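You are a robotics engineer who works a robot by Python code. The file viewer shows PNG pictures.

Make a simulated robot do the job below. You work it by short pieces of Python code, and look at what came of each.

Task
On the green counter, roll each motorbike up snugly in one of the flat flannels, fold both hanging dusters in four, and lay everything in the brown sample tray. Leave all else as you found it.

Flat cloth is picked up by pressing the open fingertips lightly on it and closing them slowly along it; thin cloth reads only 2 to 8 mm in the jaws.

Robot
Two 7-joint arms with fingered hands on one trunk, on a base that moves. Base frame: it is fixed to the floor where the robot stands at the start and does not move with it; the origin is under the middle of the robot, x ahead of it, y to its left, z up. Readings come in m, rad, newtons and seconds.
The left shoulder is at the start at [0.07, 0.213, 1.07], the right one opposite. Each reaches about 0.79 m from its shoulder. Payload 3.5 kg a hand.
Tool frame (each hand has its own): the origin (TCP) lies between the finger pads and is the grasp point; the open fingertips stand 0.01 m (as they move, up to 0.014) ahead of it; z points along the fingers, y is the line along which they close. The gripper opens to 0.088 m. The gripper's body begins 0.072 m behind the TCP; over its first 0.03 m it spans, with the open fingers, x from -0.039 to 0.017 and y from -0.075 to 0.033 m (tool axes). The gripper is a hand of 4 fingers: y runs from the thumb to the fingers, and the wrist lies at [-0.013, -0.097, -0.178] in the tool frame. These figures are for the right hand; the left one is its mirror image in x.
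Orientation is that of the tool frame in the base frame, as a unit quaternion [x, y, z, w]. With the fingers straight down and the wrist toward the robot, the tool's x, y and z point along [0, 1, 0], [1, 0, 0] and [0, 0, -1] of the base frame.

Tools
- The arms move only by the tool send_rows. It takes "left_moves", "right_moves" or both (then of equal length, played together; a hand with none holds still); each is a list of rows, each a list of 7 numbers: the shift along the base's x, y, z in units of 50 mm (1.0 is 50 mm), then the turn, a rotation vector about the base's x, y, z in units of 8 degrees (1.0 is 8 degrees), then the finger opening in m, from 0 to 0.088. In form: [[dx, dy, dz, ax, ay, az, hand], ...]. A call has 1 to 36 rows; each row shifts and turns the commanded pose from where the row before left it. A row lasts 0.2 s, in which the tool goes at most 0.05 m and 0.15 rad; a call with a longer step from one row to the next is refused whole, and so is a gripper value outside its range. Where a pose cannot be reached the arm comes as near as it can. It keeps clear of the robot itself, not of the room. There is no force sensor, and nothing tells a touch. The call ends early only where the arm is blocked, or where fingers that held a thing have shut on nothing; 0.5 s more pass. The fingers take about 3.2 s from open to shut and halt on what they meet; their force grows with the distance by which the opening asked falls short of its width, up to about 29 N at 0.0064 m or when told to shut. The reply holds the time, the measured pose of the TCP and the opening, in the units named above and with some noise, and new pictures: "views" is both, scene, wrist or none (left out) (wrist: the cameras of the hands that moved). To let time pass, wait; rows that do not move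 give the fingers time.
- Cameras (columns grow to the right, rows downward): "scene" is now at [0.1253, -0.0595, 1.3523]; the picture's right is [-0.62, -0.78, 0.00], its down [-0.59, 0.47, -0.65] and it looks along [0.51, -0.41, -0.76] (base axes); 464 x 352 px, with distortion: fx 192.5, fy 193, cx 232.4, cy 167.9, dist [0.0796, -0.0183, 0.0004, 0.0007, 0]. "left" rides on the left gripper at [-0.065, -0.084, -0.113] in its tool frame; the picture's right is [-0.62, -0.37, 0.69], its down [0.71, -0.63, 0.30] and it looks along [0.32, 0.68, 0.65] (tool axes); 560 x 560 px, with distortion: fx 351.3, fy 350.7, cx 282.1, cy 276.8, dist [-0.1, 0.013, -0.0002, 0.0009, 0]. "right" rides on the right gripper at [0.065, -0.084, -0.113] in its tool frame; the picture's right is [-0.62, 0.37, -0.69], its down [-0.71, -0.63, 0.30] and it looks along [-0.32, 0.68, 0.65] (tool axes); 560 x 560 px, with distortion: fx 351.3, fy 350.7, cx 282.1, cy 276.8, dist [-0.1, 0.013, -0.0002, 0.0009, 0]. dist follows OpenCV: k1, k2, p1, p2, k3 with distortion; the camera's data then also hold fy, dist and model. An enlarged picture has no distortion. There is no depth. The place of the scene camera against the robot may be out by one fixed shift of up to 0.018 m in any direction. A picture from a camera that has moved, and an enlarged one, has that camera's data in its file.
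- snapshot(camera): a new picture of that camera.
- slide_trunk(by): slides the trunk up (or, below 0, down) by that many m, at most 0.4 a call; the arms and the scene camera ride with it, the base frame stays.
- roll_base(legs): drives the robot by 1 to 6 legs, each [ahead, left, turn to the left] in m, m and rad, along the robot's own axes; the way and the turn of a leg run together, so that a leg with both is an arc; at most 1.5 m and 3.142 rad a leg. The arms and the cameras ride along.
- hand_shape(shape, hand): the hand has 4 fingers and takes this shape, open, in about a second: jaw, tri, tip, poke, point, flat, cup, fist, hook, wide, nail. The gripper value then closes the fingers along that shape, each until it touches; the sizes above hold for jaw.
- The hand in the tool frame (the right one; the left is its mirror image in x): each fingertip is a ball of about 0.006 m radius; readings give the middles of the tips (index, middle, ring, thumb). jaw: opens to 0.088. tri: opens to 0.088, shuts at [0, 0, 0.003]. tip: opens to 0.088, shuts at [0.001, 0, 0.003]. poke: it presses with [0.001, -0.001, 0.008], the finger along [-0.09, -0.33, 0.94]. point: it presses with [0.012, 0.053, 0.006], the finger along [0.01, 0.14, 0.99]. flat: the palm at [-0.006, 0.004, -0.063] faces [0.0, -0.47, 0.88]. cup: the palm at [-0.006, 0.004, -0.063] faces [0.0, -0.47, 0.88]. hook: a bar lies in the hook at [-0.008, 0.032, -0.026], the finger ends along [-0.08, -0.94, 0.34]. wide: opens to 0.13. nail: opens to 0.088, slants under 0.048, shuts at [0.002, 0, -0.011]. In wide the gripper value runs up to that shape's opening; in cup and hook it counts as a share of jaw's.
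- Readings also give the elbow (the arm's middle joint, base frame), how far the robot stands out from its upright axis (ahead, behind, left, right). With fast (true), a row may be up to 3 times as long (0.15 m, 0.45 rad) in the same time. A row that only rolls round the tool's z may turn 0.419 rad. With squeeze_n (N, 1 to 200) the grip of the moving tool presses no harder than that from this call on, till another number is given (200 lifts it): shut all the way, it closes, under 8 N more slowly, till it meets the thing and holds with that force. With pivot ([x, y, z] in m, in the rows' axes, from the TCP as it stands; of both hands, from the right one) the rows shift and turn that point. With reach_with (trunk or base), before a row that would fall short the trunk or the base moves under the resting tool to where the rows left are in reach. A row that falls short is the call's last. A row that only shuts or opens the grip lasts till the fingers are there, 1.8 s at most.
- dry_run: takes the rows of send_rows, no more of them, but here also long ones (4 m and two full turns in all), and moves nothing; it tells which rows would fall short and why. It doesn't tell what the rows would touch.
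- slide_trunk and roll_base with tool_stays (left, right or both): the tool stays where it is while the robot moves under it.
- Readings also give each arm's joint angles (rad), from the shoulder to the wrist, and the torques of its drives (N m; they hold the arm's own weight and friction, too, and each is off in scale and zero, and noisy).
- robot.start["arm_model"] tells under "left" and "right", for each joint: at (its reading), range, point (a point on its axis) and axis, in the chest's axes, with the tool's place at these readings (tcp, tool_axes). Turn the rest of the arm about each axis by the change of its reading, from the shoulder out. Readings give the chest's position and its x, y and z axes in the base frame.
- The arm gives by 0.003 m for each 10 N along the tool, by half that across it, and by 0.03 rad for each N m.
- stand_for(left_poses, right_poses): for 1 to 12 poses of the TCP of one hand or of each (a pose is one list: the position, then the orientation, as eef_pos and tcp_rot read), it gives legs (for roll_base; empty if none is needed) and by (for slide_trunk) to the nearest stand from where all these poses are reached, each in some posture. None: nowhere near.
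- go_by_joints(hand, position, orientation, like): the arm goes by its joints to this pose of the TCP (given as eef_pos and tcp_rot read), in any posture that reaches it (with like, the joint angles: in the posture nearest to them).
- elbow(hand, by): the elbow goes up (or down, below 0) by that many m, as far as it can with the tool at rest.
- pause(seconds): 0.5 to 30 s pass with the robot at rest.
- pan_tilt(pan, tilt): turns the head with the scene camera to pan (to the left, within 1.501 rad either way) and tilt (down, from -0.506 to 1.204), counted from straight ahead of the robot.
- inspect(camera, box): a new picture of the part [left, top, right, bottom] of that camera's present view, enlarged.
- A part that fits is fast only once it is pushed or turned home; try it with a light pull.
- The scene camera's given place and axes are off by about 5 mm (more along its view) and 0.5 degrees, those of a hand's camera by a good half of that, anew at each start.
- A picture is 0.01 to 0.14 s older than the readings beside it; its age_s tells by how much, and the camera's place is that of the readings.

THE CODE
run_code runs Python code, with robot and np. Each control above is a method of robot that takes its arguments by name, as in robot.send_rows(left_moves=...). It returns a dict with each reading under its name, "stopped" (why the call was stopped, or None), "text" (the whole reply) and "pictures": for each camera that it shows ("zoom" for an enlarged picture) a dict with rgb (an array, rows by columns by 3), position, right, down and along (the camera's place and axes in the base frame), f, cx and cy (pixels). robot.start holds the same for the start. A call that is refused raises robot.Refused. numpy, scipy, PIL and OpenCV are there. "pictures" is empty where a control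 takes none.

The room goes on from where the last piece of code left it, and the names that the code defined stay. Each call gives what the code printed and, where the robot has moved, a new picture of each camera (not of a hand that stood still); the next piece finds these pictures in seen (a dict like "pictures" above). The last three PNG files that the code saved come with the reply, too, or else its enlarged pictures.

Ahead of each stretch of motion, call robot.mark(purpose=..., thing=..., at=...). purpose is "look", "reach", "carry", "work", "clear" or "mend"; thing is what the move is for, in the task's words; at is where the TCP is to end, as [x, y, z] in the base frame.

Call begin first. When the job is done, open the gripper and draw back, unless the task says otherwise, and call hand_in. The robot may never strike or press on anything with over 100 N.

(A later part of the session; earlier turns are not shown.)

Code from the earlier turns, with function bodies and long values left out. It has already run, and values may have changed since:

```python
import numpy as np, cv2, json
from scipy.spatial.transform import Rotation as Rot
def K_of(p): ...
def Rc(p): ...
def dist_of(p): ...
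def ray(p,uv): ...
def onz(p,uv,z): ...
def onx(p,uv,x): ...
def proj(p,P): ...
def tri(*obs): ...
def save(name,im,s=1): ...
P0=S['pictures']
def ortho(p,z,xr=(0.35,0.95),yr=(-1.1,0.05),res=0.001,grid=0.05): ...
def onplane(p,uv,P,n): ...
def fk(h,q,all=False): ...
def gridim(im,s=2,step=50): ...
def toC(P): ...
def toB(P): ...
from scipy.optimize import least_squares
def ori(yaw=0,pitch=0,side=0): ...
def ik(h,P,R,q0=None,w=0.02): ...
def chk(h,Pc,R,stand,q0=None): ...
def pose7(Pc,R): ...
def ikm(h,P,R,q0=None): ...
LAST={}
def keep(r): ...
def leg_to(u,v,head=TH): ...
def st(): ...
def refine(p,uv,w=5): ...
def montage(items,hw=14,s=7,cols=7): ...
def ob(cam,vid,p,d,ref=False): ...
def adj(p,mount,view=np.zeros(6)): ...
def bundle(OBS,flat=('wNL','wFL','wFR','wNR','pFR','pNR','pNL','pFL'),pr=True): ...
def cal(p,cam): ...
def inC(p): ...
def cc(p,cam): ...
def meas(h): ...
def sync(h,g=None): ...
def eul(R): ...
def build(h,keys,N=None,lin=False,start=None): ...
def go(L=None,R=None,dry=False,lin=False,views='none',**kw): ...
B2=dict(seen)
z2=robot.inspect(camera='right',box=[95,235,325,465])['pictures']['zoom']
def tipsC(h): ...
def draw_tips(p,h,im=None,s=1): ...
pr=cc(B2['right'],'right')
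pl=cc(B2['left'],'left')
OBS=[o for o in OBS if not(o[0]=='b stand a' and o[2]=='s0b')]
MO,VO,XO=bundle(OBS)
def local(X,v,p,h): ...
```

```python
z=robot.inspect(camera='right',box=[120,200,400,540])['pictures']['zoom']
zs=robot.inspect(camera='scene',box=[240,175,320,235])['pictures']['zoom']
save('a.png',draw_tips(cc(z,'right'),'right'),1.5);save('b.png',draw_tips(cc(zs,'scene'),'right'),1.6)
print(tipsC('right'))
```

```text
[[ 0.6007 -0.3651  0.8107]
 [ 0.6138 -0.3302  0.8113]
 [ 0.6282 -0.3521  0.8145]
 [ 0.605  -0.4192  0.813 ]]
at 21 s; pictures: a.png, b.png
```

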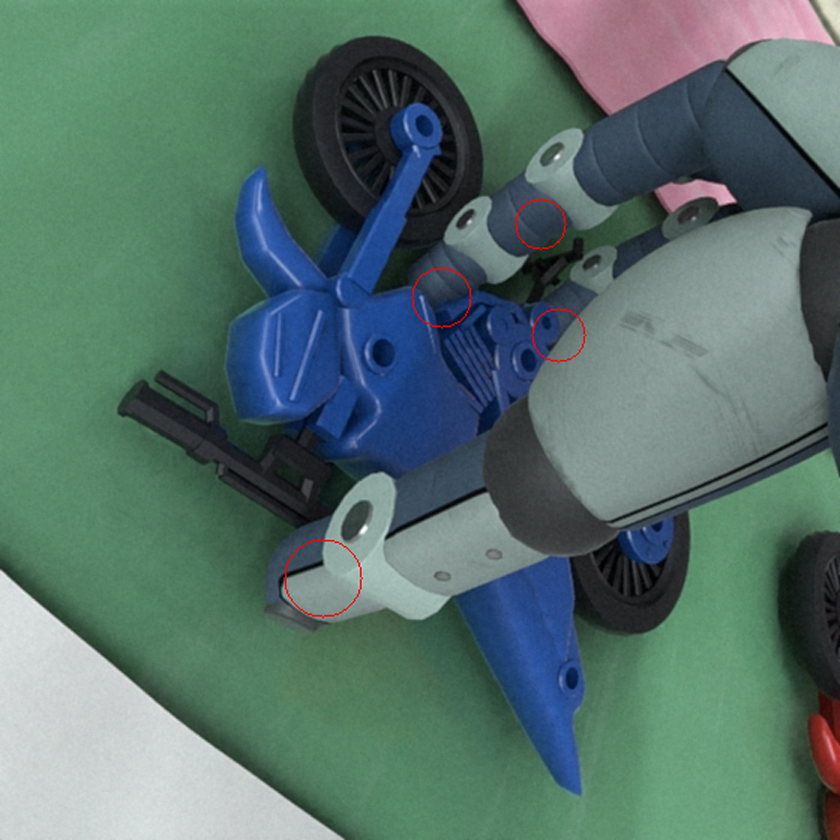

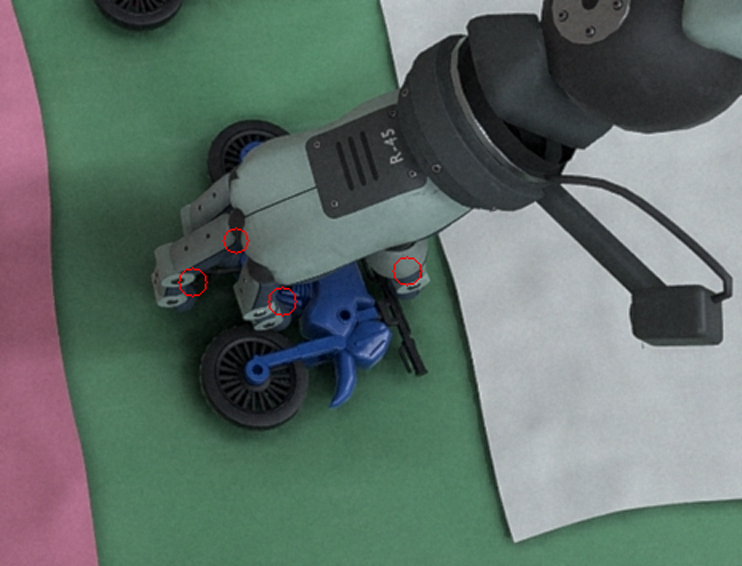

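```python
BK={k[2:]:toC(v) for k,v in XO.items() if k.startswith('b ')}
BC=np.array([(BK['front hub'][0]+BK['rear hub'][0])/2,-0.376,0.8098])
BK={k:v-BC for k,v in BK.items()}   # bike frame: x to the rear, y to the wheel side
def bikepose(p,d,x0,flat=False):
    ks=list(d)
    def f(x):
        R=Rot.from_euler('ZXY',x[3:]).as_matrix();uv=proj(p,np.array([BK[k] for k in ks])@R.T+x[:3])
        return np.r_[(uv-np.array([d[k] for k in ks])).ravel(),x[4:]*(300 if flat else 20)]
    s=least_squares(f,np.r_[x0,0,0]);return s.x,np.sqrt(np.mean(s.fun**2))
x,e=bikepose(cc(z,'right'),{'front hub':(423/1.5,126/1.5),'tank hole':(381/1.5,354/1.5),'engine hole':(526/1.5,358/1.5),'tail hole':(570/1.5,679/1.5),'fender tip':(261/1.5,170/1.5),'tail tip':(578/1.5,792/1.5),'bar front':(126/1.5,402/1.5)},np.r_[BC,0])
print(BC,x[:3],np.degrees(x[3:]),e)
zp=robot.inspect(camera='scene',box=[180,140,280,260])['pictures']['zoom']
save('a.png',ortho(cc(zp,'scene'),0.804,xr=(0.44,0.92),yr=(-0.33,0.0),res=0.0006,grid=0.05))
```

```text
[ 0.6127 -0.376   0.8098] [ 0.614  -0.3814  0.8112] [-14.1668   1.273    0.5637] 1.0396146850408383
at 21 s; pictures: a.png
```

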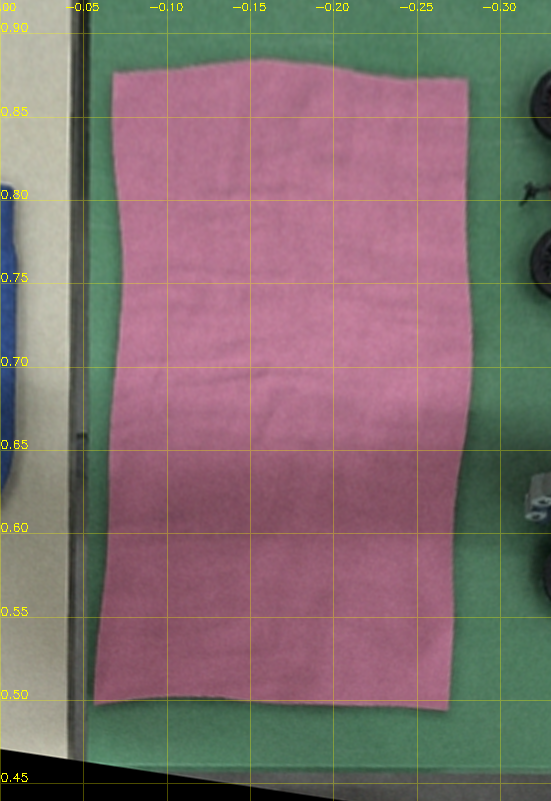

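```python
robot.mark(purpose='carry',thing='blue motorbike',at=list(toB([0.6564,-0.158,0.8205])))
r=go(R=[(3,[0.607,-0.367,0.845],(88,0),None),(11,[0.635,-0.25,0.865],(45,0),None),(19,[0.6564,-0.159,0.838],(11,0),None),(22,[0.6564,-0.158,0.8205],(10.2,0),None)],views='both')
print(LAST['right_fingertips'],LAST['right_joint torques'])
```

```text
right at [ 0.6558 -0.1569  0.8217] ypr [10.3 -0.1 -0.2] off mm [-0.6  1.1  1.2] grip 0.0522 q [ 1.64 -0.18  0.61  1.7   0.66  0.68  0.09]
[[0.0049, -0.0012, 0.0016], [-0.0091, 0.0356, 0.0035], [-0.0242, 0.0188, 0.0005], [-0.0011, -0.0401, 0.0039]] [12.33, 0.34, 2.38, -0.27, 0.01, 0.26, 0.03]
at 26 s; pictures: scene, right
```

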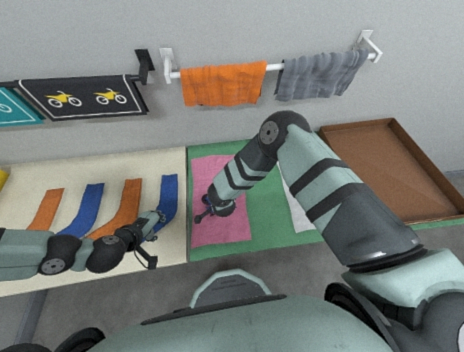

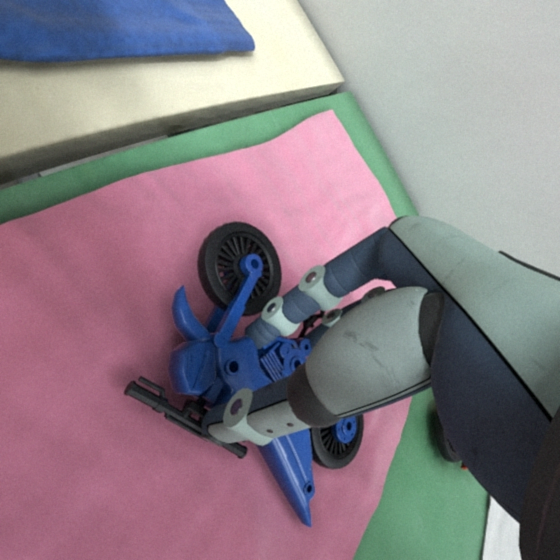

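```python
B3=dict(seen)
z=robot.inspect(camera='right',box=[100,200,430,540])['pictures']['zoom']
save('a.png',gridim(z['rgb'],1.6))
print('cream far corner',tri((cc(B3['right'],'right'),(344,82)),(cc(P0['left'],'left'),(257,114)),(cc(B2['left'],'left'),(208,182))))
print('cream near corner',tri((cc(P0['left'],'left'),(439,381)),(cc(B2['right'],'right'),(277,40))))
print('green far corner',tri((cc(B3['right'],'right'),(347,92)),(cc(P0['left'],'left'),(261,109)),(cc(B2['left'],'left'),(211,175))))
print('pFL',tri((cc(B3['right'],'right'),(332,109)),(cc(P0['left'],'left'),(279,119)),(cc(B2['left'],'left'),(237,172))))
```

```text
cream far corner (array([ 0.9247, -0.0472,  0.8105]), [0.001606093704872077, 0.002491594801241065, 0.0014130248406057505])
cream near corner (array([ 0.4616, -0.0446,  0.798 ]), [0.003908389147750309, 0.00390838914775045])
green far corner (array([ 0.9249, -0.0572,  0.8098]), [0.0005148964508722376, 0.0021000445207166665, 0.002383075480181345])
pFL (array([ 0.8493, -0.0701,  0.8154]), [0.0019945133951162074, 0.0027069625175262777, 0.0012775507816071795])
at 26 s; pictures: a.png
```

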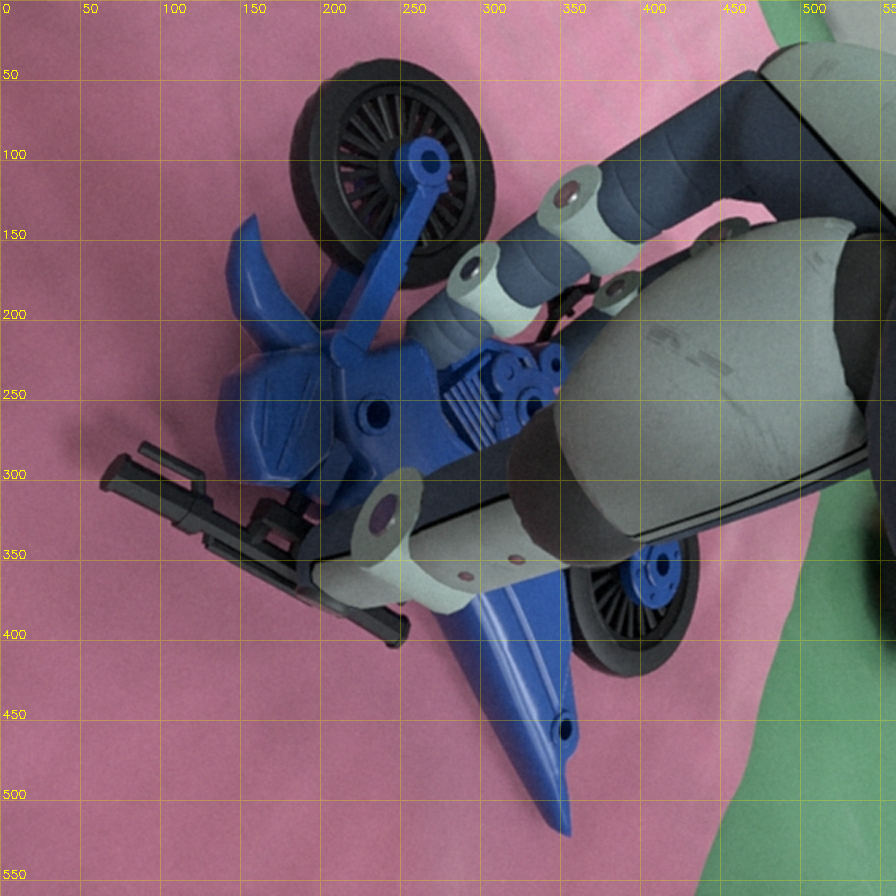

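```python
x,e=bikepose(cc(z,'right'),{'front hub':(268,101),'tank hole':(236,259),'rear hub':(414,353),'tail hole':(353,456),'fender tip':(156,134),'tail tip':(355,521),'bar front':(68,295),'bar rear':(251,396),'stand pivot':(348,227)},[0.6475,-0.169,0.815,-1.6])
print(x[:3],np.degrees(x[3:]),e)
R_=Rot.from_euler('ZXY',x[3:]).as_matrix()
for k in BK: print(k,BK[k]@R_.T+x[:3])
print(tipsC('right'))
```

```text
[ 0.6443 -0.1707  0.8122] [-91.8008   5.6807   3.2453] 0.728425966489918
bar front [ 0.5996 -0.1309  0.8097]
bar rear [ 0.618  -0.1834  0.8089]
engine hole [ 0.658  -0.1727  0.8221]
fender tip [ 0.6381 -0.1142  0.8141]
front hub [ 0.667  -0.1245  0.826 ]
rear hub [ 0.664  -0.2192  0.82  ]
stand a [ 0.6911 -0.1661  0.8245]
stand b [ 0.6927 -0.1653  0.8082]
stand pivot [ 0.6689 -0.1716  0.8218]
tail hole [ 0.6278 -0.2193  0.814 ]
tail tip [ 0.6202 -0.2362  0.8077]
tank hole [ 0.631  -0.1506  0.8206]
[[ 0.6537 -0.1523  0.8201]
 [ 0.6924 -0.1595  0.8182]
 [ 0.6786 -0.1773  0.8213]
 [ 0.6165 -0.1651  0.8179]]
at 26 s; pictures: none, as the robot has not moved
```

```python
robot.mark(purpose='clear',thing='blue motorbike',at=list(toB([0.6564,-0.158,0.85])))
r=go(R=[(1,None,None,0.082)],views='wrist')
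print(LAST['right_fingertips'],LAST['t'])
```

```text
right at [ 0.6551 -0.1572  0.8214] ypr [10.3 -0.3 -0.2] off mm [-1.3  0.8  0.9] grip 0.0804 q [ 1.64 -0.18  0.61  1.7   0.65  0.68  0.09]
[[0.0052, 0.0473, 0.0031], [-0.0093, 0.0473, 0.0026], [-0.0232, 0.0475, -0.0002], [0.0002, -0.0501, 0.0005]] 28.2
at 28 s; pictures: scene, right
```

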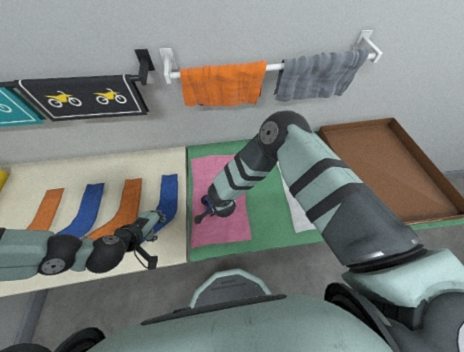

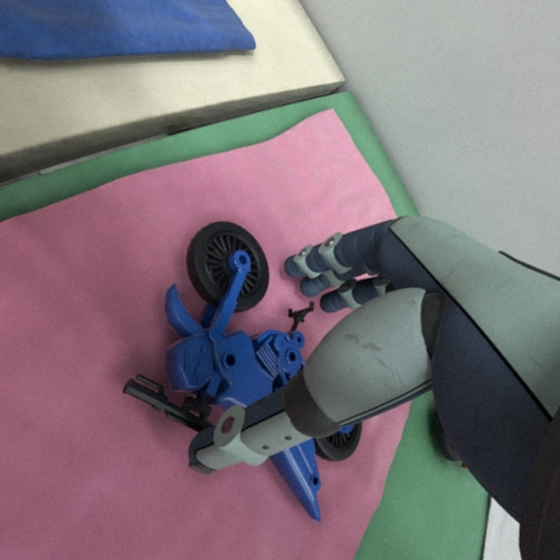

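```python
robot.mark(purpose='reach',thing='pink flannel',at=list(toB([0.518,-0.242,0.811])))
Rk=[(3,[0.654,-0.16,0.85],None,0.082),(9,[0.57,-0.225,0.865],(17,1),0.028),(15,[0.517,-0.243,0.826],(20,2),None)]
Lk=[(5,[0.55,0.01,0.895],None,0.028),(15,[0.521,-0.085,0.826],(-20,2),None)]
go(Lk,Rk,dry=True)
r=go(Lk,Rk,views='both');st()
print(LAST['right_fingertips'],LAST['left_fingertips'],LAST['right_joint torques'],LAST['left_joint torques'])
```

```text
left max step 0.017 m 0.005 rad
right max step 0.024 m 0.027 rad
every row is in reach
left fingertips at the last pose, as now bent (base frame): [[0.529, -0.148, 0.825], [0.535, -0.136, 0.825], [0.541, -0.123, 0.828], [0.488, -0.123, 0.824]]
right fingertips at the last pose, as now bent (base frame): [[0.534, -0.274, 0.825], [0.538, -0.288, 0.825], [0.541, -0.301, 0.828], [0.442, -0.303, 0.824]]
left at [ 0.52   -0.0836  0.8266] ypr [-19.8   2.1  -0.1] off mm [-1.   1.4  0.6] grip 0.0273 q [ 1.34  0.44  0.48  2.24 -0.62  1.27 -1.51]
right at [ 0.5166 -0.2429  0.8264] ypr [20.   1.9 -0.1] off mm [-0.4  0.1  0.4] grip 0.027 q [ 1.57 -0.11  0.46  2.23  0.75  1.26  0.25]
left C [ 0.52   -0.0836  0.8266] yaw/side/pitch [-19.8  -0.1   2.1] grip 0.0273 q [ 1.34  0.44  0.48  2.24 -0.62  1.27 -1.51] elb [0.54 0.16 1.17]
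right C [ 0.5166 -0.2429  0.8264] yaw/side/pitch [20.  -0.1  1.9] grip 0.027 q [ 1.57 -0.11  0.46  2.23  0.75  1.26  0.25] elb [ 0.57 -0.33  1.23]
t 31.6 chest [ 0.2158 -0.1643  1.26  ] base [0.1966, -0.1859, -0.101] out [0.43, 0.26, 0.4, 0.27]
[[0.0046, 0.0202, 0.0033], [-0.0091, 0.0202, 0.0031], [-0.0227, 0.0208, -0.0005], [-0.0002, -0.0214, 0.0032]] [[-0.0053, 0.0203, 0.0027], [0.0089, 0.0205, 0.0032], [0.0232, 0.0204, 0.0006], [-0.0003, -0.0212, 0.0035]] [11.03, 0.2, 2.01, 1.91, 0.16, 0.36, 0.02] [9.16, 0.05, 2.14, 4.32, -0.56, 0.03, 0.08]
at 32 s; pictures: scene, right, left
```

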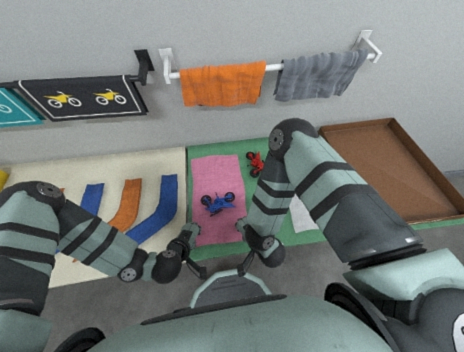

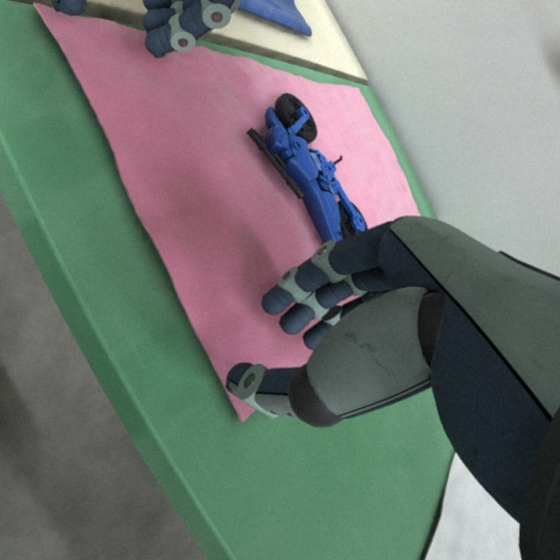

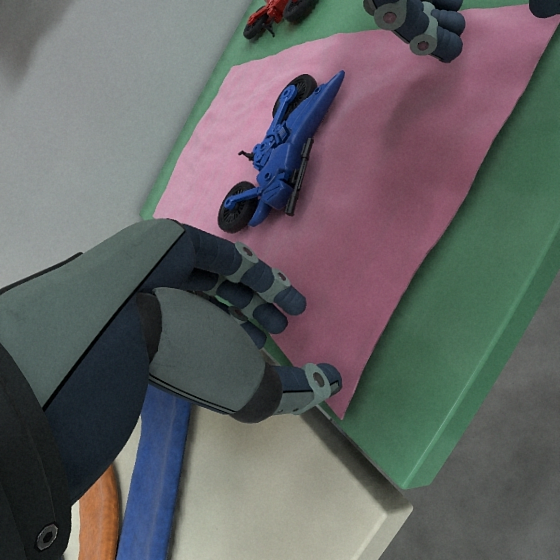

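```python
B4=dict(seen)
ob('right','r4',B4['right'],{'pNR':(243,422),'pNL':(33,3),'pFL':(358,88)},True)
ob('left','l4',B4['left'],{'pNL':(342,420),'pFR':(231,67)},True)
save('a.png',montage([(o[0]+o[2],o[3],o[4]) for o in OBS if o[2] in('r4','l4')]))
ob('left','l4',B4['left'],{'r tail tip':(279,-20)}) if False else None
MO,VO,XO=bundle(OBS,pr=False)
print(MO,VO['r4'],VO['l4'])
print('R',local(XO['pNR'],'r4',B4['right'],'right'),'L',local(XO['pNL'],'l4',B4['left'],'left'),toC(XO['pNR']),toC(XO['pNL']))
print('stereo',tri((cc(B4['right'],'right'),(33,3)),(cc(B4['left'],'left'),(342,420))))
for z in (0.800,0.804,0.808): print(z,onz(cc(B4['right'],'right'),(243,422),z),onz(cc(B4['right'],'right'),(33,3),z),onz(cc(B4['left'],'left'),(342,420),z))
print(tipsC('right'),tipsC('left'))
```

```text
{'scene': array([ 0.0016, -0.0033, -0.0024,  0.003 ,  0.0024,  0.0072]), 'left': array([ 0.0007, -0.0049, -0.0059, -0.0031,  0.0003, -0.0009]), 'right': array([-0.005 , -0.001 , -0.0061, -0.0033,  0.0003, -0.0001])} [ 0.      0.0021  0.0004 -0.0013 -0.0007  0.0004] [ 0.0017  0.0012  0.0092 -0.0002  0.0024 -0.0007]
R [ 0.4957 -0.2692  0.8046] L [ 0.4985 -0.0613  0.8058] [ 0.4942 -0.27    0.8048] [ 0.4974 -0.0579  0.8051]
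stereo (array([ 0.4958, -0.0629,  0.8099]), [0.00012837998634916264, 0.00012837998634911835])
0.8 [ 0.4995 -0.2718  0.8   ] [ 0.5025 -0.0513  0.8   ] [ 0.502 -0.059  0.8  ]
0.804 [ 0.4969 -0.27    0.804 ] [ 0.4997 -0.056   0.804 ] [ 0.4995 -0.0606  0.804 ]
0.808 [ 0.4942 -0.2682  0.808 ] [ 0.4969 -0.0608  0.808 ] [ 0.4971 -0.0622  0.808 ]
[[ 0.5341 -0.2316  0.8238]
 [ 0.5387 -0.2445  0.824 ]
 [ 0.5439 -0.2571  0.8276]
 [ 0.4966 -0.2504  0.8225]] [[ 0.5374 -0.0955  0.8247]
 [ 0.5424 -0.0823  0.8241]
 [ 0.5471 -0.0687  0.8267]
 [ 0.5001 -0.0768  0.8223]]
at 32 s; pictures: a.png
```

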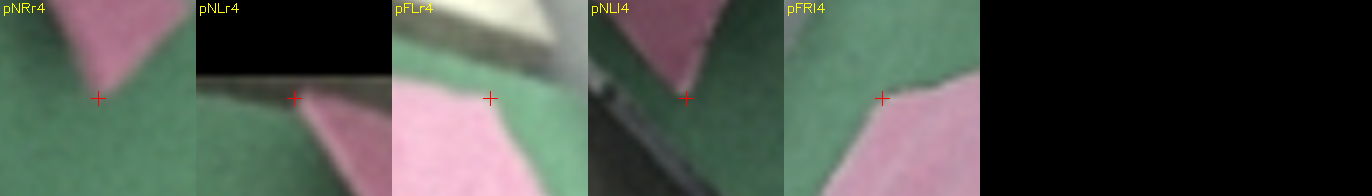

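```python
def rd():
    for h in ('left','right'): print(' ',h,'tq',LAST[h+'_joint torques'],'tips',np.round(np.array(LAST[h+'_fingertips'])*1000,1).tolist())
robot.mark(purpose='reach',thing='pink flannel',at=list(toB([0.521,-0.243,0.811])))
r=go([(4,[0.525,-0.088,0.812],None,None)],[(4,[0.521,-0.243,0.8115],None,None)],views='wrist');rd()
def pair(box=(200,240,400,440),boxl=None,name='a.png',s=1.2):
    boxl=boxl or (564-box[2],box[1],564-box[0],box[3])
    zl=robot.inspect(camera='left',box=[min(559,b) for b in boxl])['pictures']['zoom'];zr=robot.inspect(camera='right',box=list(box))['pictures']['zoom']
    H=min(zl['rgb'].shape[0],zr['rgb'].shape[0]);save(name,np.hstack([zl['rgb'][:H],zr['rgb'][:H]]),s);return zl,zr
zl,zr=pair((170,250,370,450))
```

```text
left at [ 0.5241 -0.0868  0.8125] ypr [-19.8   2.1  -0.3] off mm [-0.9  1.2  0.5] grip 0.0273 q [ 1.29  0.45  0.53  2.18 -0.56  1.24 -1.49]
right at [ 0.5196 -0.2425  0.8121] ypr [20.   1.9 -0.1] off mm [-1.4  0.5  0.6] grip 0.027 q [ 1.57 -0.2   0.36  2.18  0.61  1.24  0.24]
  left tq [9.23, 0.11, 2.26, 4.33, -0.65, 0.07, 0.04] tips [[-5.3, 20.3, 2.7], [8.9, 20.5, 3.2], [23.2, 20.4, 0.6], [-0.3, -21.2, 3.5]]
  right tq [10.57, 0.51, 1.64, 2.15, 0.15, 0.26, -0.02] tips [[4.6, 20.2, 3.3], [-9.1, 20.2, 3.1], [-22.7, 20.8, -0.5], [0.3, -20.2, 2.0]]
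at 33 s; pictures: scene, right, left, a.png
```

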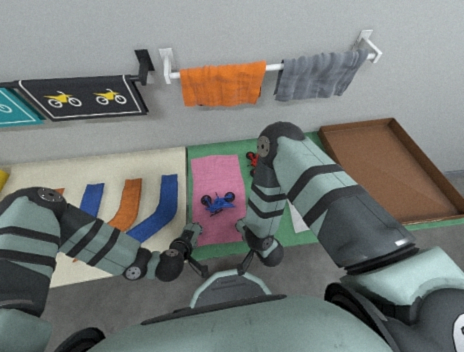

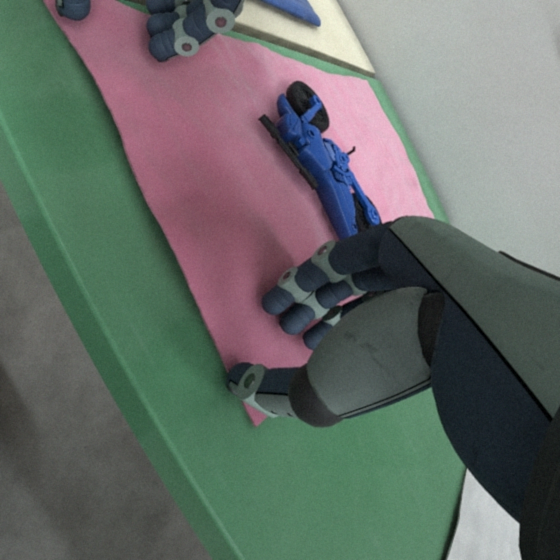

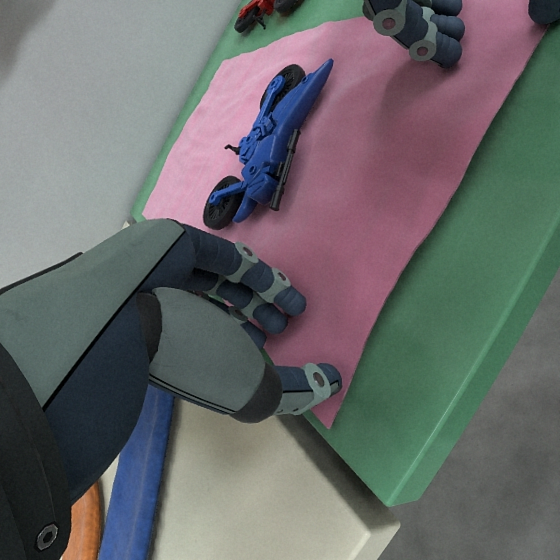

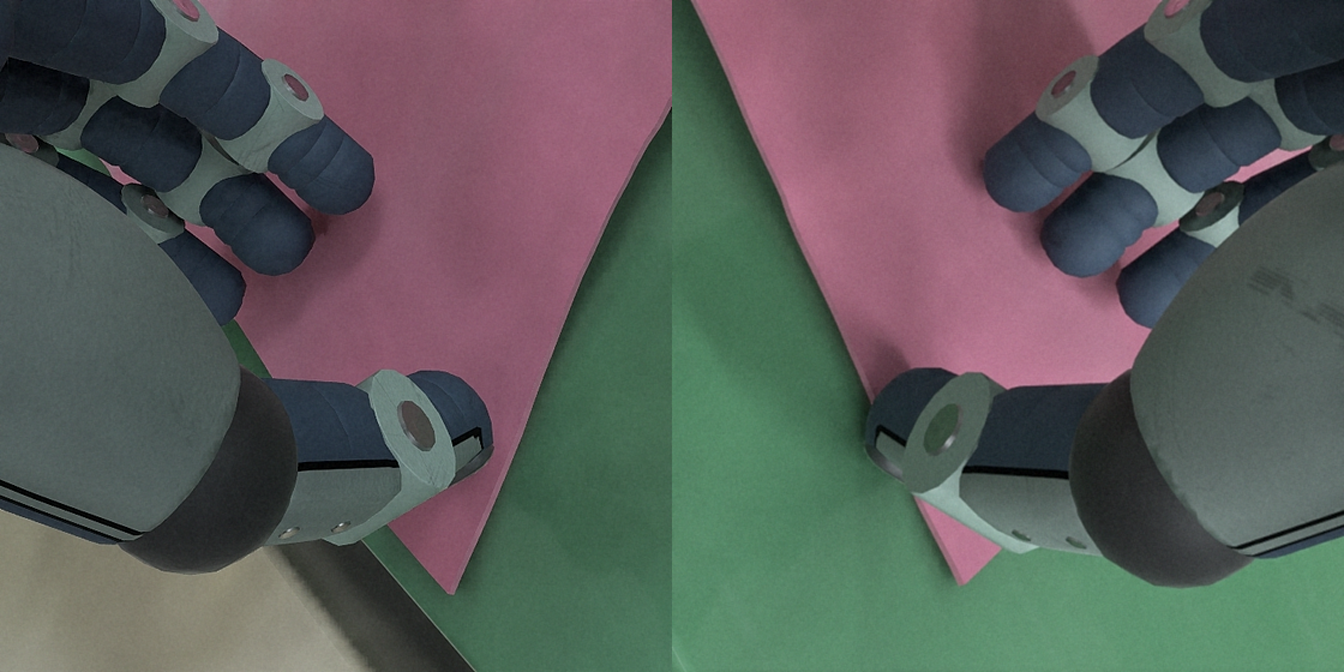

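```python
r=go([(2,[0.525,-0.088,0.8085],None,None)],[(2,[0.521,-0.243,0.8095],None,None)]);rd()
```

```text
left at [ 0.5236 -0.0866  0.8115] ypr [-19.8   2.   -0.3] off mm [-1.4  1.4  3. ] grip 0.0276 q [ 1.28  0.46  0.54  2.17 -0.54  1.23 -1.49]
right at [ 0.5197 -0.2421  0.8118] ypr [20.   1.9 -0.1] off mm [-1.3  0.9  2.3] grip 0.0276 q [ 1.57 -0.21  0.35  2.18  0.6   1.23  0.24]
  left tq [7.12, 1.2, 1.39, 3.34, -0.04, 0.12, 0.02] tips [[-5.3, 20.3, 2.7], [8.9, 20.5, 3.2], [23.2, 20.4, 0.6], [-0.4, -20.1, 2.8]]
  right tq [10.16, -0.58, 1.21, 1.58, 0.0, 0.04, 0.0] tips [[4.6, 20.2, 3.3], [-9.1, 20.2, 3.1], [-22.7, 20.8, -0.5], [0.0, -20.5, 2.3]]
at 34 s; pictures: scene
```

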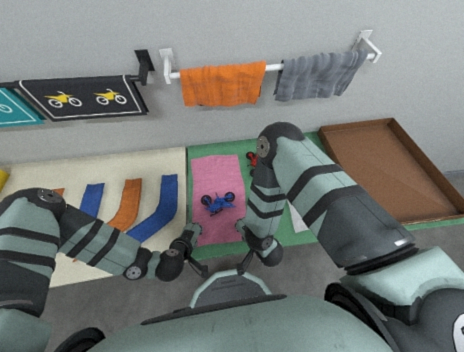

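```python
robot.mark(purpose='work',thing='pink flannel',at=list(toB([0.535,-0.238,0.83])))
def ydir(yaw): return np.array([np.cos(np.radians(yaw)),np.sin(np.radians(yaw)),0])
pl_=np.array([0.525,-0.088,0.8098])+0.012*ydir(-20);pr_=np.array([0.521,-0.243,0.8098])+0.012*ydir(20)
r=go([(5,pl_,None,0.0),(7,None,None,None)],[(5,pr_,None,0.0),(7,None,None,None)],lin=True,squeeze_n=14,views='none');rd()
zl,zr=pair((170,250,370,450))
```

```text
left at [ 0.5349 -0.0901  0.812 ] ypr [-19.8   2.   -0.2] off mm [-1.4  2.   2.2] grip 0.0 q [ 1.24  0.53  0.67  2.15 -0.38  1.2  -1.46]
right at [ 0.5305 -0.2388  0.8127] ypr [20.   1.9  0. ] off mm [-1.8  0.1  2.9] grip 0.0 q [ 1.6  -0.18  0.35  2.16  0.47  1.2   0.09]
  left tq [8.7, 1.33, 2.15, 3.81, -0.29, 0.24, 0.01] tips [[-5.9, 2.3, 3.5], [10.3, 1.0, 4.0], [22.9, -1.7, 1.0], [1.5, -6.0, 3.6]]
  right tq [8.94, -0.05, 0.75, 1.0, 0.07, -0.05, -0.01] tips [[4.3, 0.9, 2.1], [-9.5, 2.7, 3.6], [-22.8, -0.4, -0.3], [-1.0, -9.8, 4.4]]
at 36 s; pictures: scene, right, left, a.png
```

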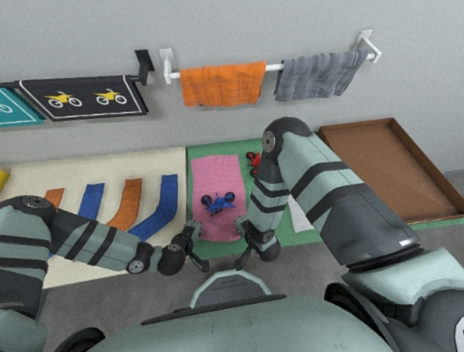

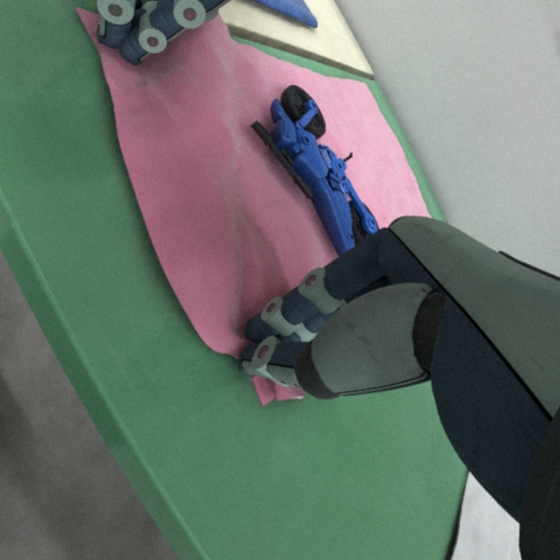

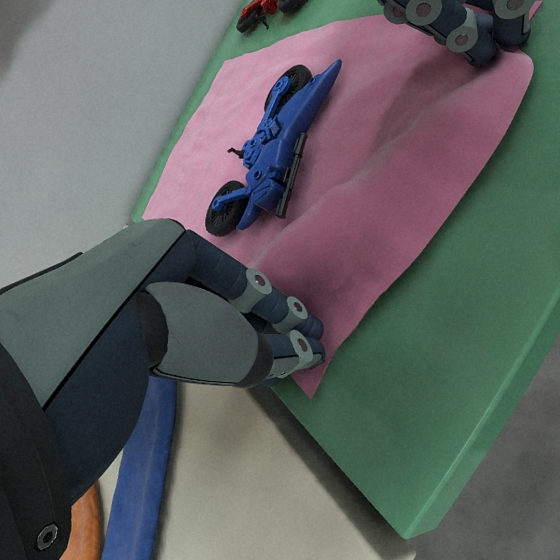

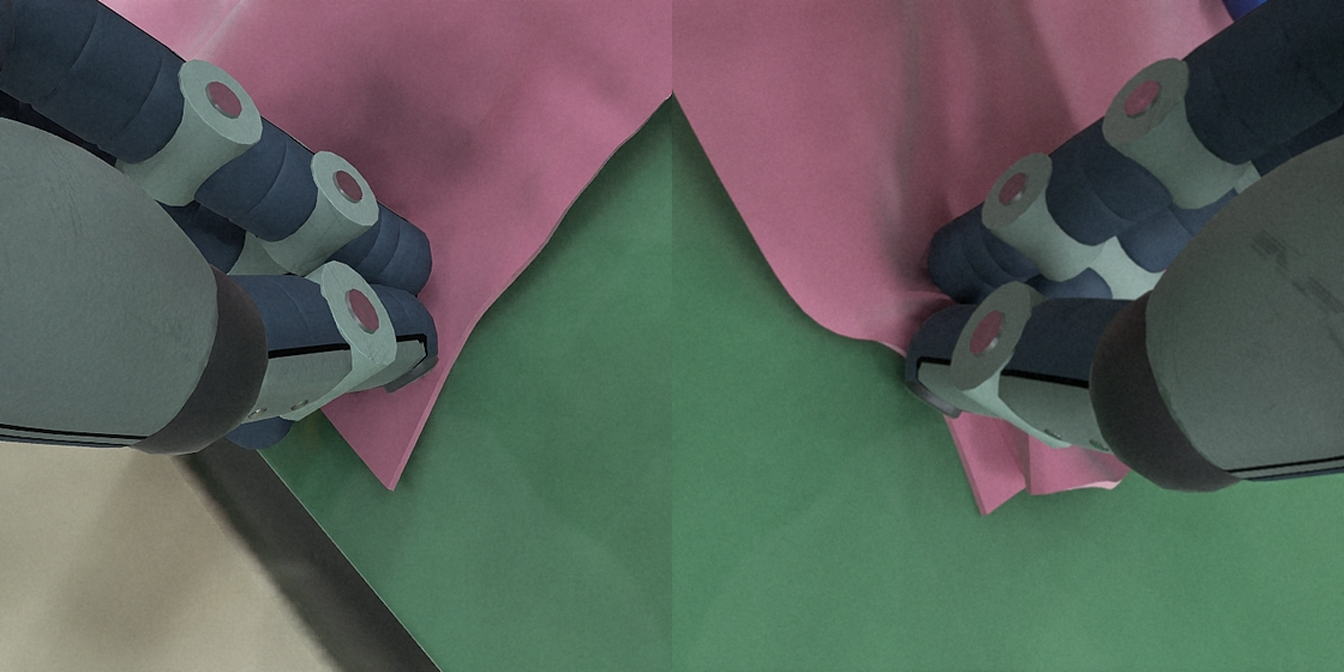

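```python
robot.mark(purpose='mend',thing='pink flannel',at=list(toB([0.526,-0.088,0.809])))
r=go([(6,[0.526,-0.088,0.8105],(-20,1.5),0.03),(8,[0.526,-0.088,0.8095],(-20,-1.0),None)],None,lin=True,views='none');rd()
zl,zr=pair((170,250,370,450))
```

```text
left at [ 0.5252 -0.0866  0.8111] ypr [-19.9  -0.9  -0.4] off mm [-0.8  1.4  1.6] grip 0.0294 q [ 1.15  0.63  0.84  2.18 -0.14  1.19 -1.41]
  left tq [8.54, 0.5, 2.35, 4.19, -0.62, 0.06, 0.02] tips [[-5.4, 19.7, 3.5], [8.7, 21.2, 3.6], [23.2, 21.7, -0.3], [0.1, -21.3, 3.5]]
  right tq [9.75, -0.04, 1.02, 1.24, 0.07, -0.17, -0.02] tips [[4.3, 0.9, 2.1], [-9.5, 2.7, 3.6], [-22.8, -0.4, -0.3], [-1.0, -9.8, 4.4]]
at 38 s; pictures: scene, left, a.png
```

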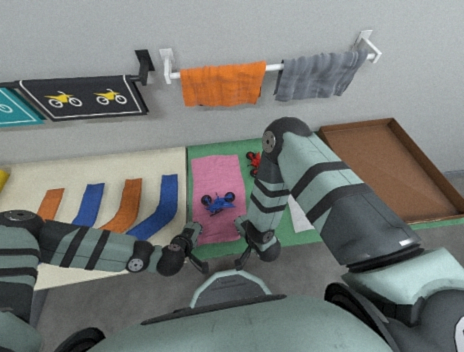

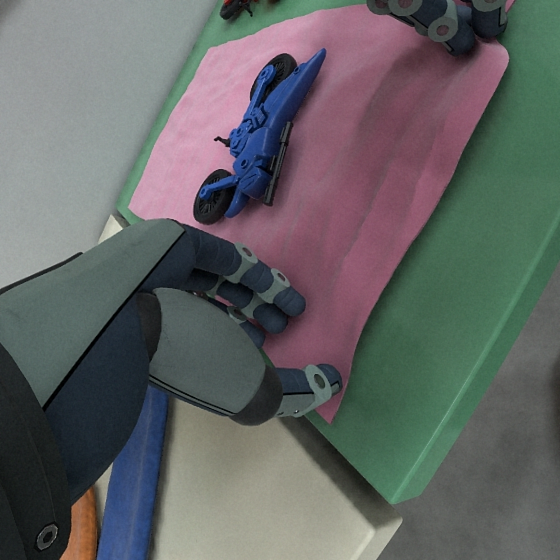

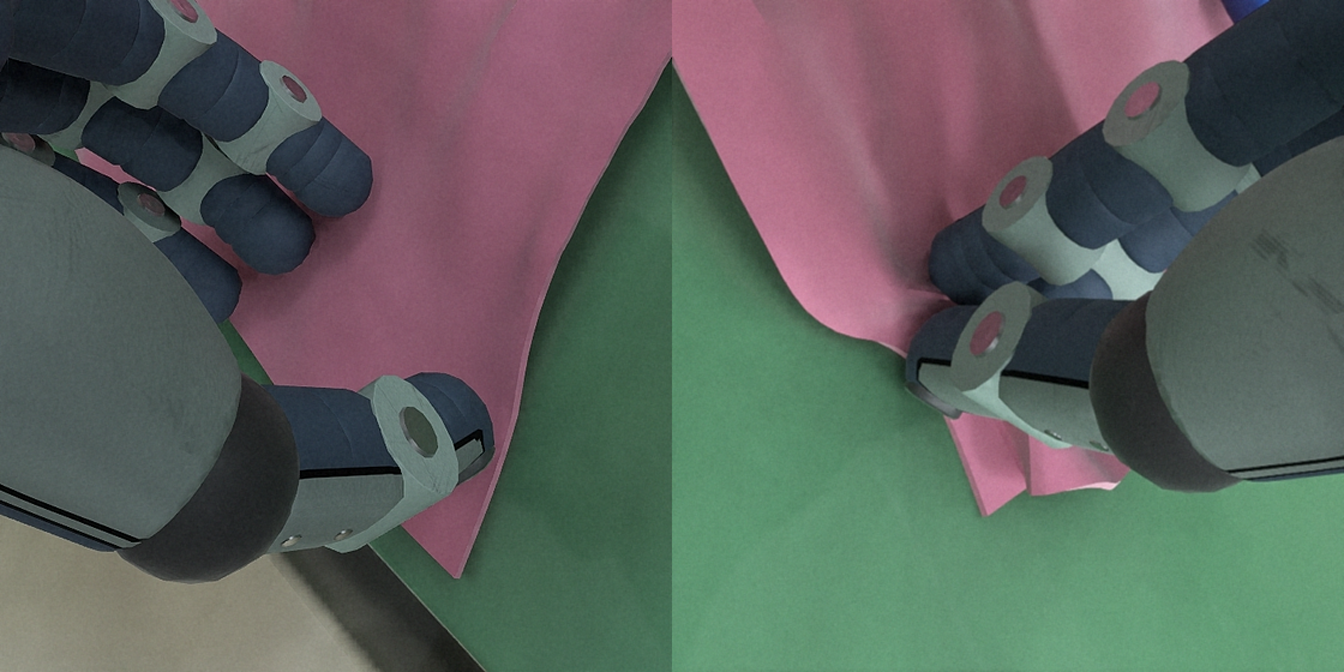

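```python
robot.mark(purpose='work',thing='pink flannel',at=list(toB([0.53,-0.09,0.809])))
p_=np.array([0.526,-0.088,0.8088])
r=go([(1,p_,None,None),(6,p_+0.005*ydir(-20),None,0.0),(8,None,None,None)],None,lin=True,views='none',squeeze_n=14);rd()
zl,zr=pair((170,250,370,450))
```

```text
left at [ 0.5292 -0.0894  0.8119] ypr [-20.   -0.8  -0.2] off mm [-1.5  0.3  3.1] grip 0.0 q [ 1.13  0.64  0.9   2.17 -0.07  1.19 -1.39]
  left tq [7.39, 2.43, 1.85, 2.54, -0.1, 0.52, -0.03] tips [[-7.5, -1.0, 3.3], [10.8, 1.7, 3.8], [24.2, -1.0, 0.6], [0.3, -1.9, 3.1]]
  right tq [9.23, -0.06, 0.57, 1.42, 0.15, -0.21, -0.06] tips [[4.3, 0.9, 2.1], [-9.5, 2.7, 3.6], [-22.8, -0.4, -0.3], [-1.0, -9.8, 4.4]]
at 41 s; pictures: scene, left, a.png
```

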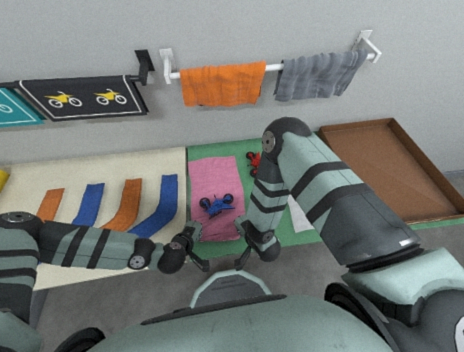

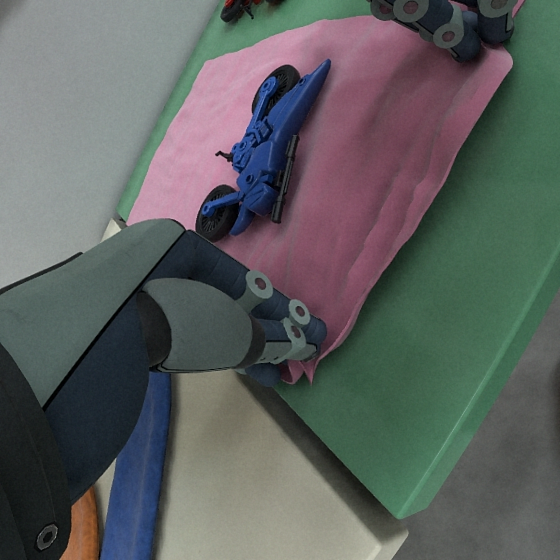

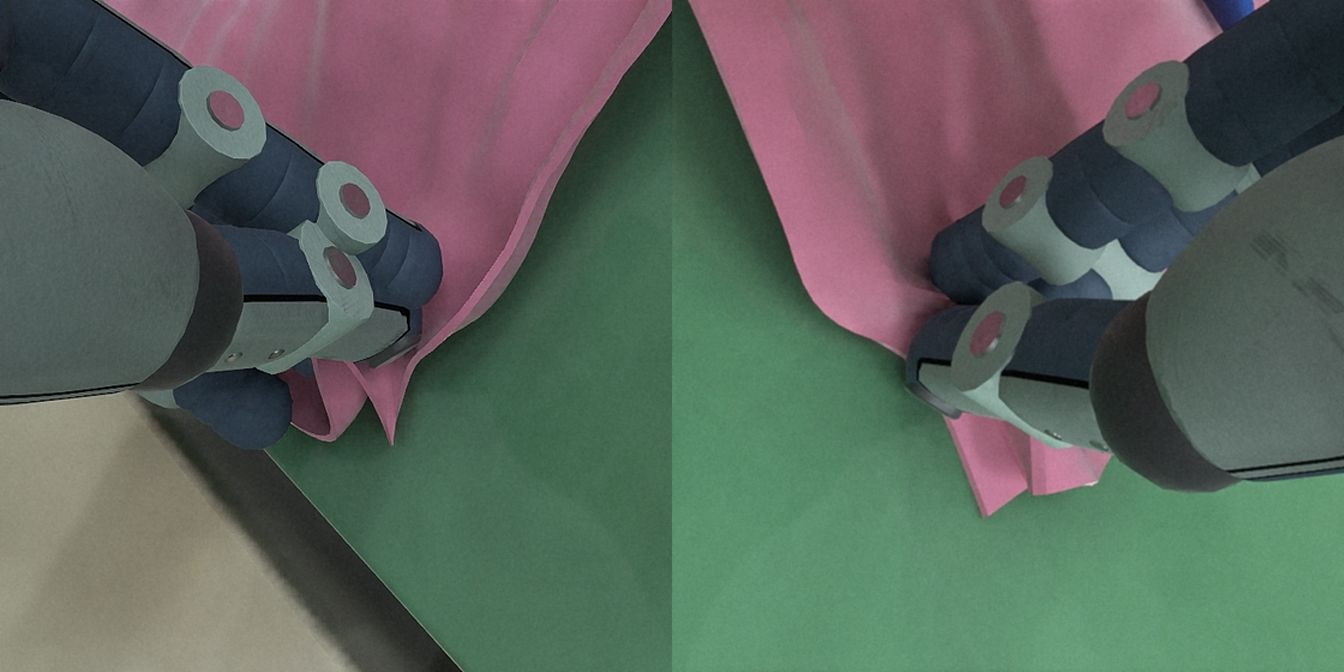

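```python
robot.mark(purpose='work',thing='pink flannel',at=list(toB([0.545,-0.24,0.85])))
r=go([(5,[0.543,-0.089,0.847],(-20,0),None)],[(5,[0.543,-0.241,0.847],(20,0),None)],views='both');rd()
```

```text
left at [ 0.5427 -0.0866  0.8479] ypr [-19.9  -0.1  -0.1] off mm [-0.3  2.4  0.9] grip 0.0 q [ 1.04  0.75  1.23  2.26  0.35  1.22 -1.24]
right at [ 0.5413 -0.241   0.8477] ypr [19.9  0.1 -0.2] off mm [-1.7 -0.   0.7] grip 0.0 q [ 1.74 -0.13  0.41  2.25  0.51  1.11  0.11]
  left tq [8.71, 1.38, 2.92, 4.05, -0.61, 0.41, -0.02] tips [[-7.5, -1.0, 3.3], [11.0, 2.8, 5.8], [24.2, -1.0, 0.6], [1.2, -1.0, 3.4]]
  right tq [11.7, 0.65, 1.52, 1.48, 0.28, 0.21, -0.01] tips [[4.3, 1.9, 3.0], [-8.4, 3.3, 4.6], [-22.8, -2.5, 0.0], [-1.0, -9.8, 4.4]]
at 43 s; pictures: scene, right, left
```

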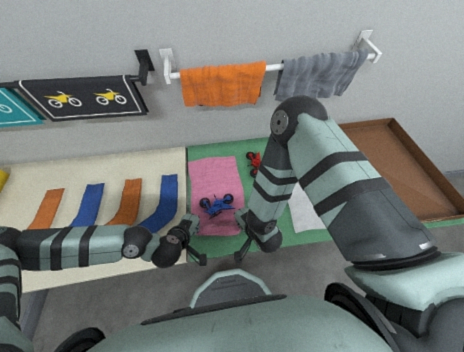

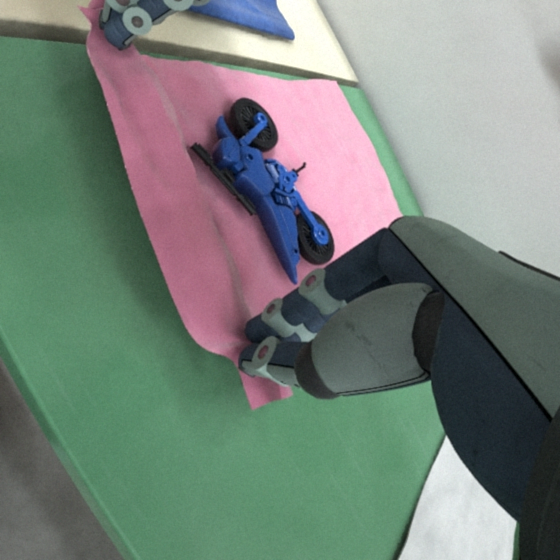

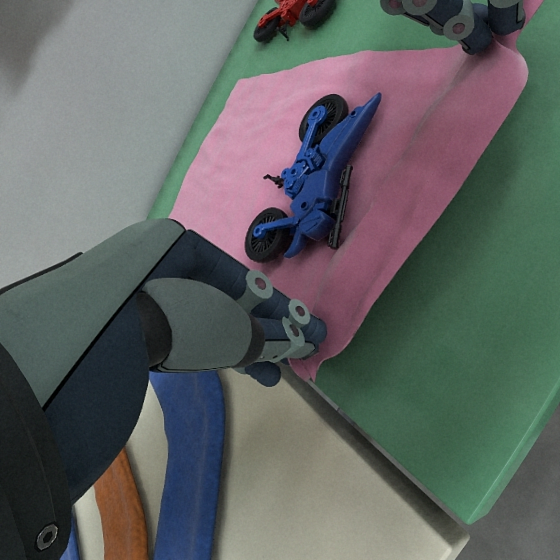

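```python
zr=robot.inspect(camera='right',box=[160,85,360,285])['pictures']['zoom']
zl=robot.inspect(camera='left',box=[215,75,415,275])['pictures']['zoom']
save('a.png',np.hstack([gridim(zl['rgb'],1.2),gridim(zr['rgb'],1.2)]))
zs=robot.inspect(camera='scene',box=[170,140,280,260])['pictures']['zoom']
save('b.png',ortho(cc(zs,'scene'),0.812,xr=(0.44,0.92),yr=(-0.35,0.0),res=0.0007,grid=0.05))
```

```text
at 43 s; pictures: a.png, b.png
```

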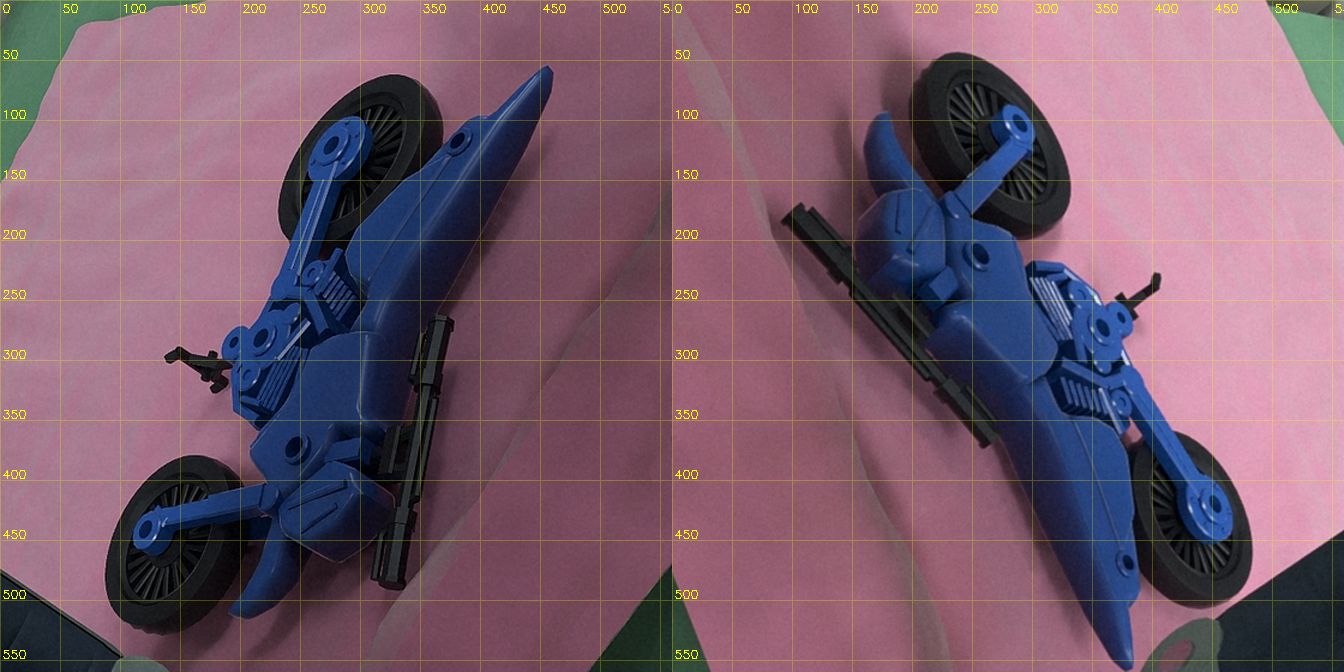

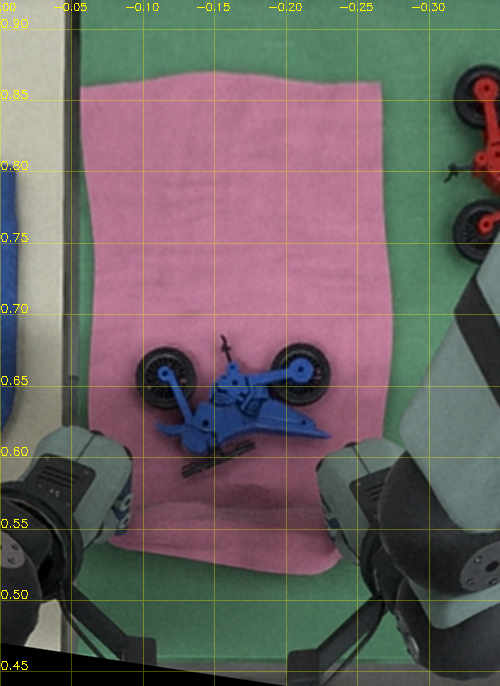

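```python
def fw(yaw,phi): return tuple(eul(Rot.from_euler('y',phi,degrees=True).as_matrix()@ori(yaw)))
robot.mark(purpose='work',thing='pink flannel',at=list(toB([0.65,-0.24,0.843])))
Lk=[(4,[0.575,-0.088,0.868],fw(-20,14),None),(8,[0.612,-0.087,0.866],fw(-20,30),None),(13,[0.641,-0.086,0.844],fw(-20,45),None)]
Rk=[(4,[0.578,-0.241,0.870],fw(20,14),None),(8,[0.618,-0.241,0.868],fw(20,30),None),(13,[0.650,-0.241,0.844],fw(20,45),None)]
go(Lk,Rk,dry=True)
```

```text
left max step 0.013 m 0.080 rad
right max step 0.014 m 0.080 rad
every row is in reach
left fingertips at the last pose, as now bent (base frame): [[0.624, -0.151, 0.845], [0.631, -0.136, 0.837], [0.637, -0.123, 0.84], [0.627, -0.144, 0.843]]
right fingertips at the last pose, as now bent (base frame): [[0.621, -0.296, 0.843], [0.623, -0.309, 0.837], [0.625, -0.324, 0.841], [0.613, -0.305, 0.848]]
at 43 s; pictures: scene
```

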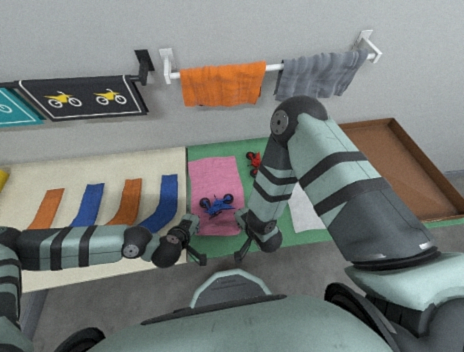

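```python
r=go(Lk,Rk,views='both');rd()
```

```text
left at [ 0.6406 -0.0847  0.8449] ypr [-14.5 -43.  -14. ] off mm [-0.4  1.3  0.9] grip 0.0 q [ 1.27  0.35  1.48  1.22  1.23 -0.06 -0.99]
right at [ 0.6491 -0.2409  0.8451] ypr [ 14.5 -43.1  14. ] off mm [-0.9  0.1  1.1] grip 0.0 q [ 1.75 -0.02  0.31  1.37  0.09 -0.53 -0.22]
  left tq [14.47, 0.07, 4.18, 1.63, 0.06, -0.15, -0.01] tips [[-7.5, -1.0, 3.3], [11.0, 2.8, 5.8], [24.2, -1.0, 0.6], [0.6, 0.4, 2.9]]
  right tq [15.18, 0.84, 1.54, -2.48, -0.33, -0.17, -0.05] tips [[4.8, 1.3, 3.6], [-8.9, 2.8, 3.8], [-22.8, -2.5, 0.0], [-0.6, -9.0, 4.2]]
at 47 s; pictures: scene, right, left
```

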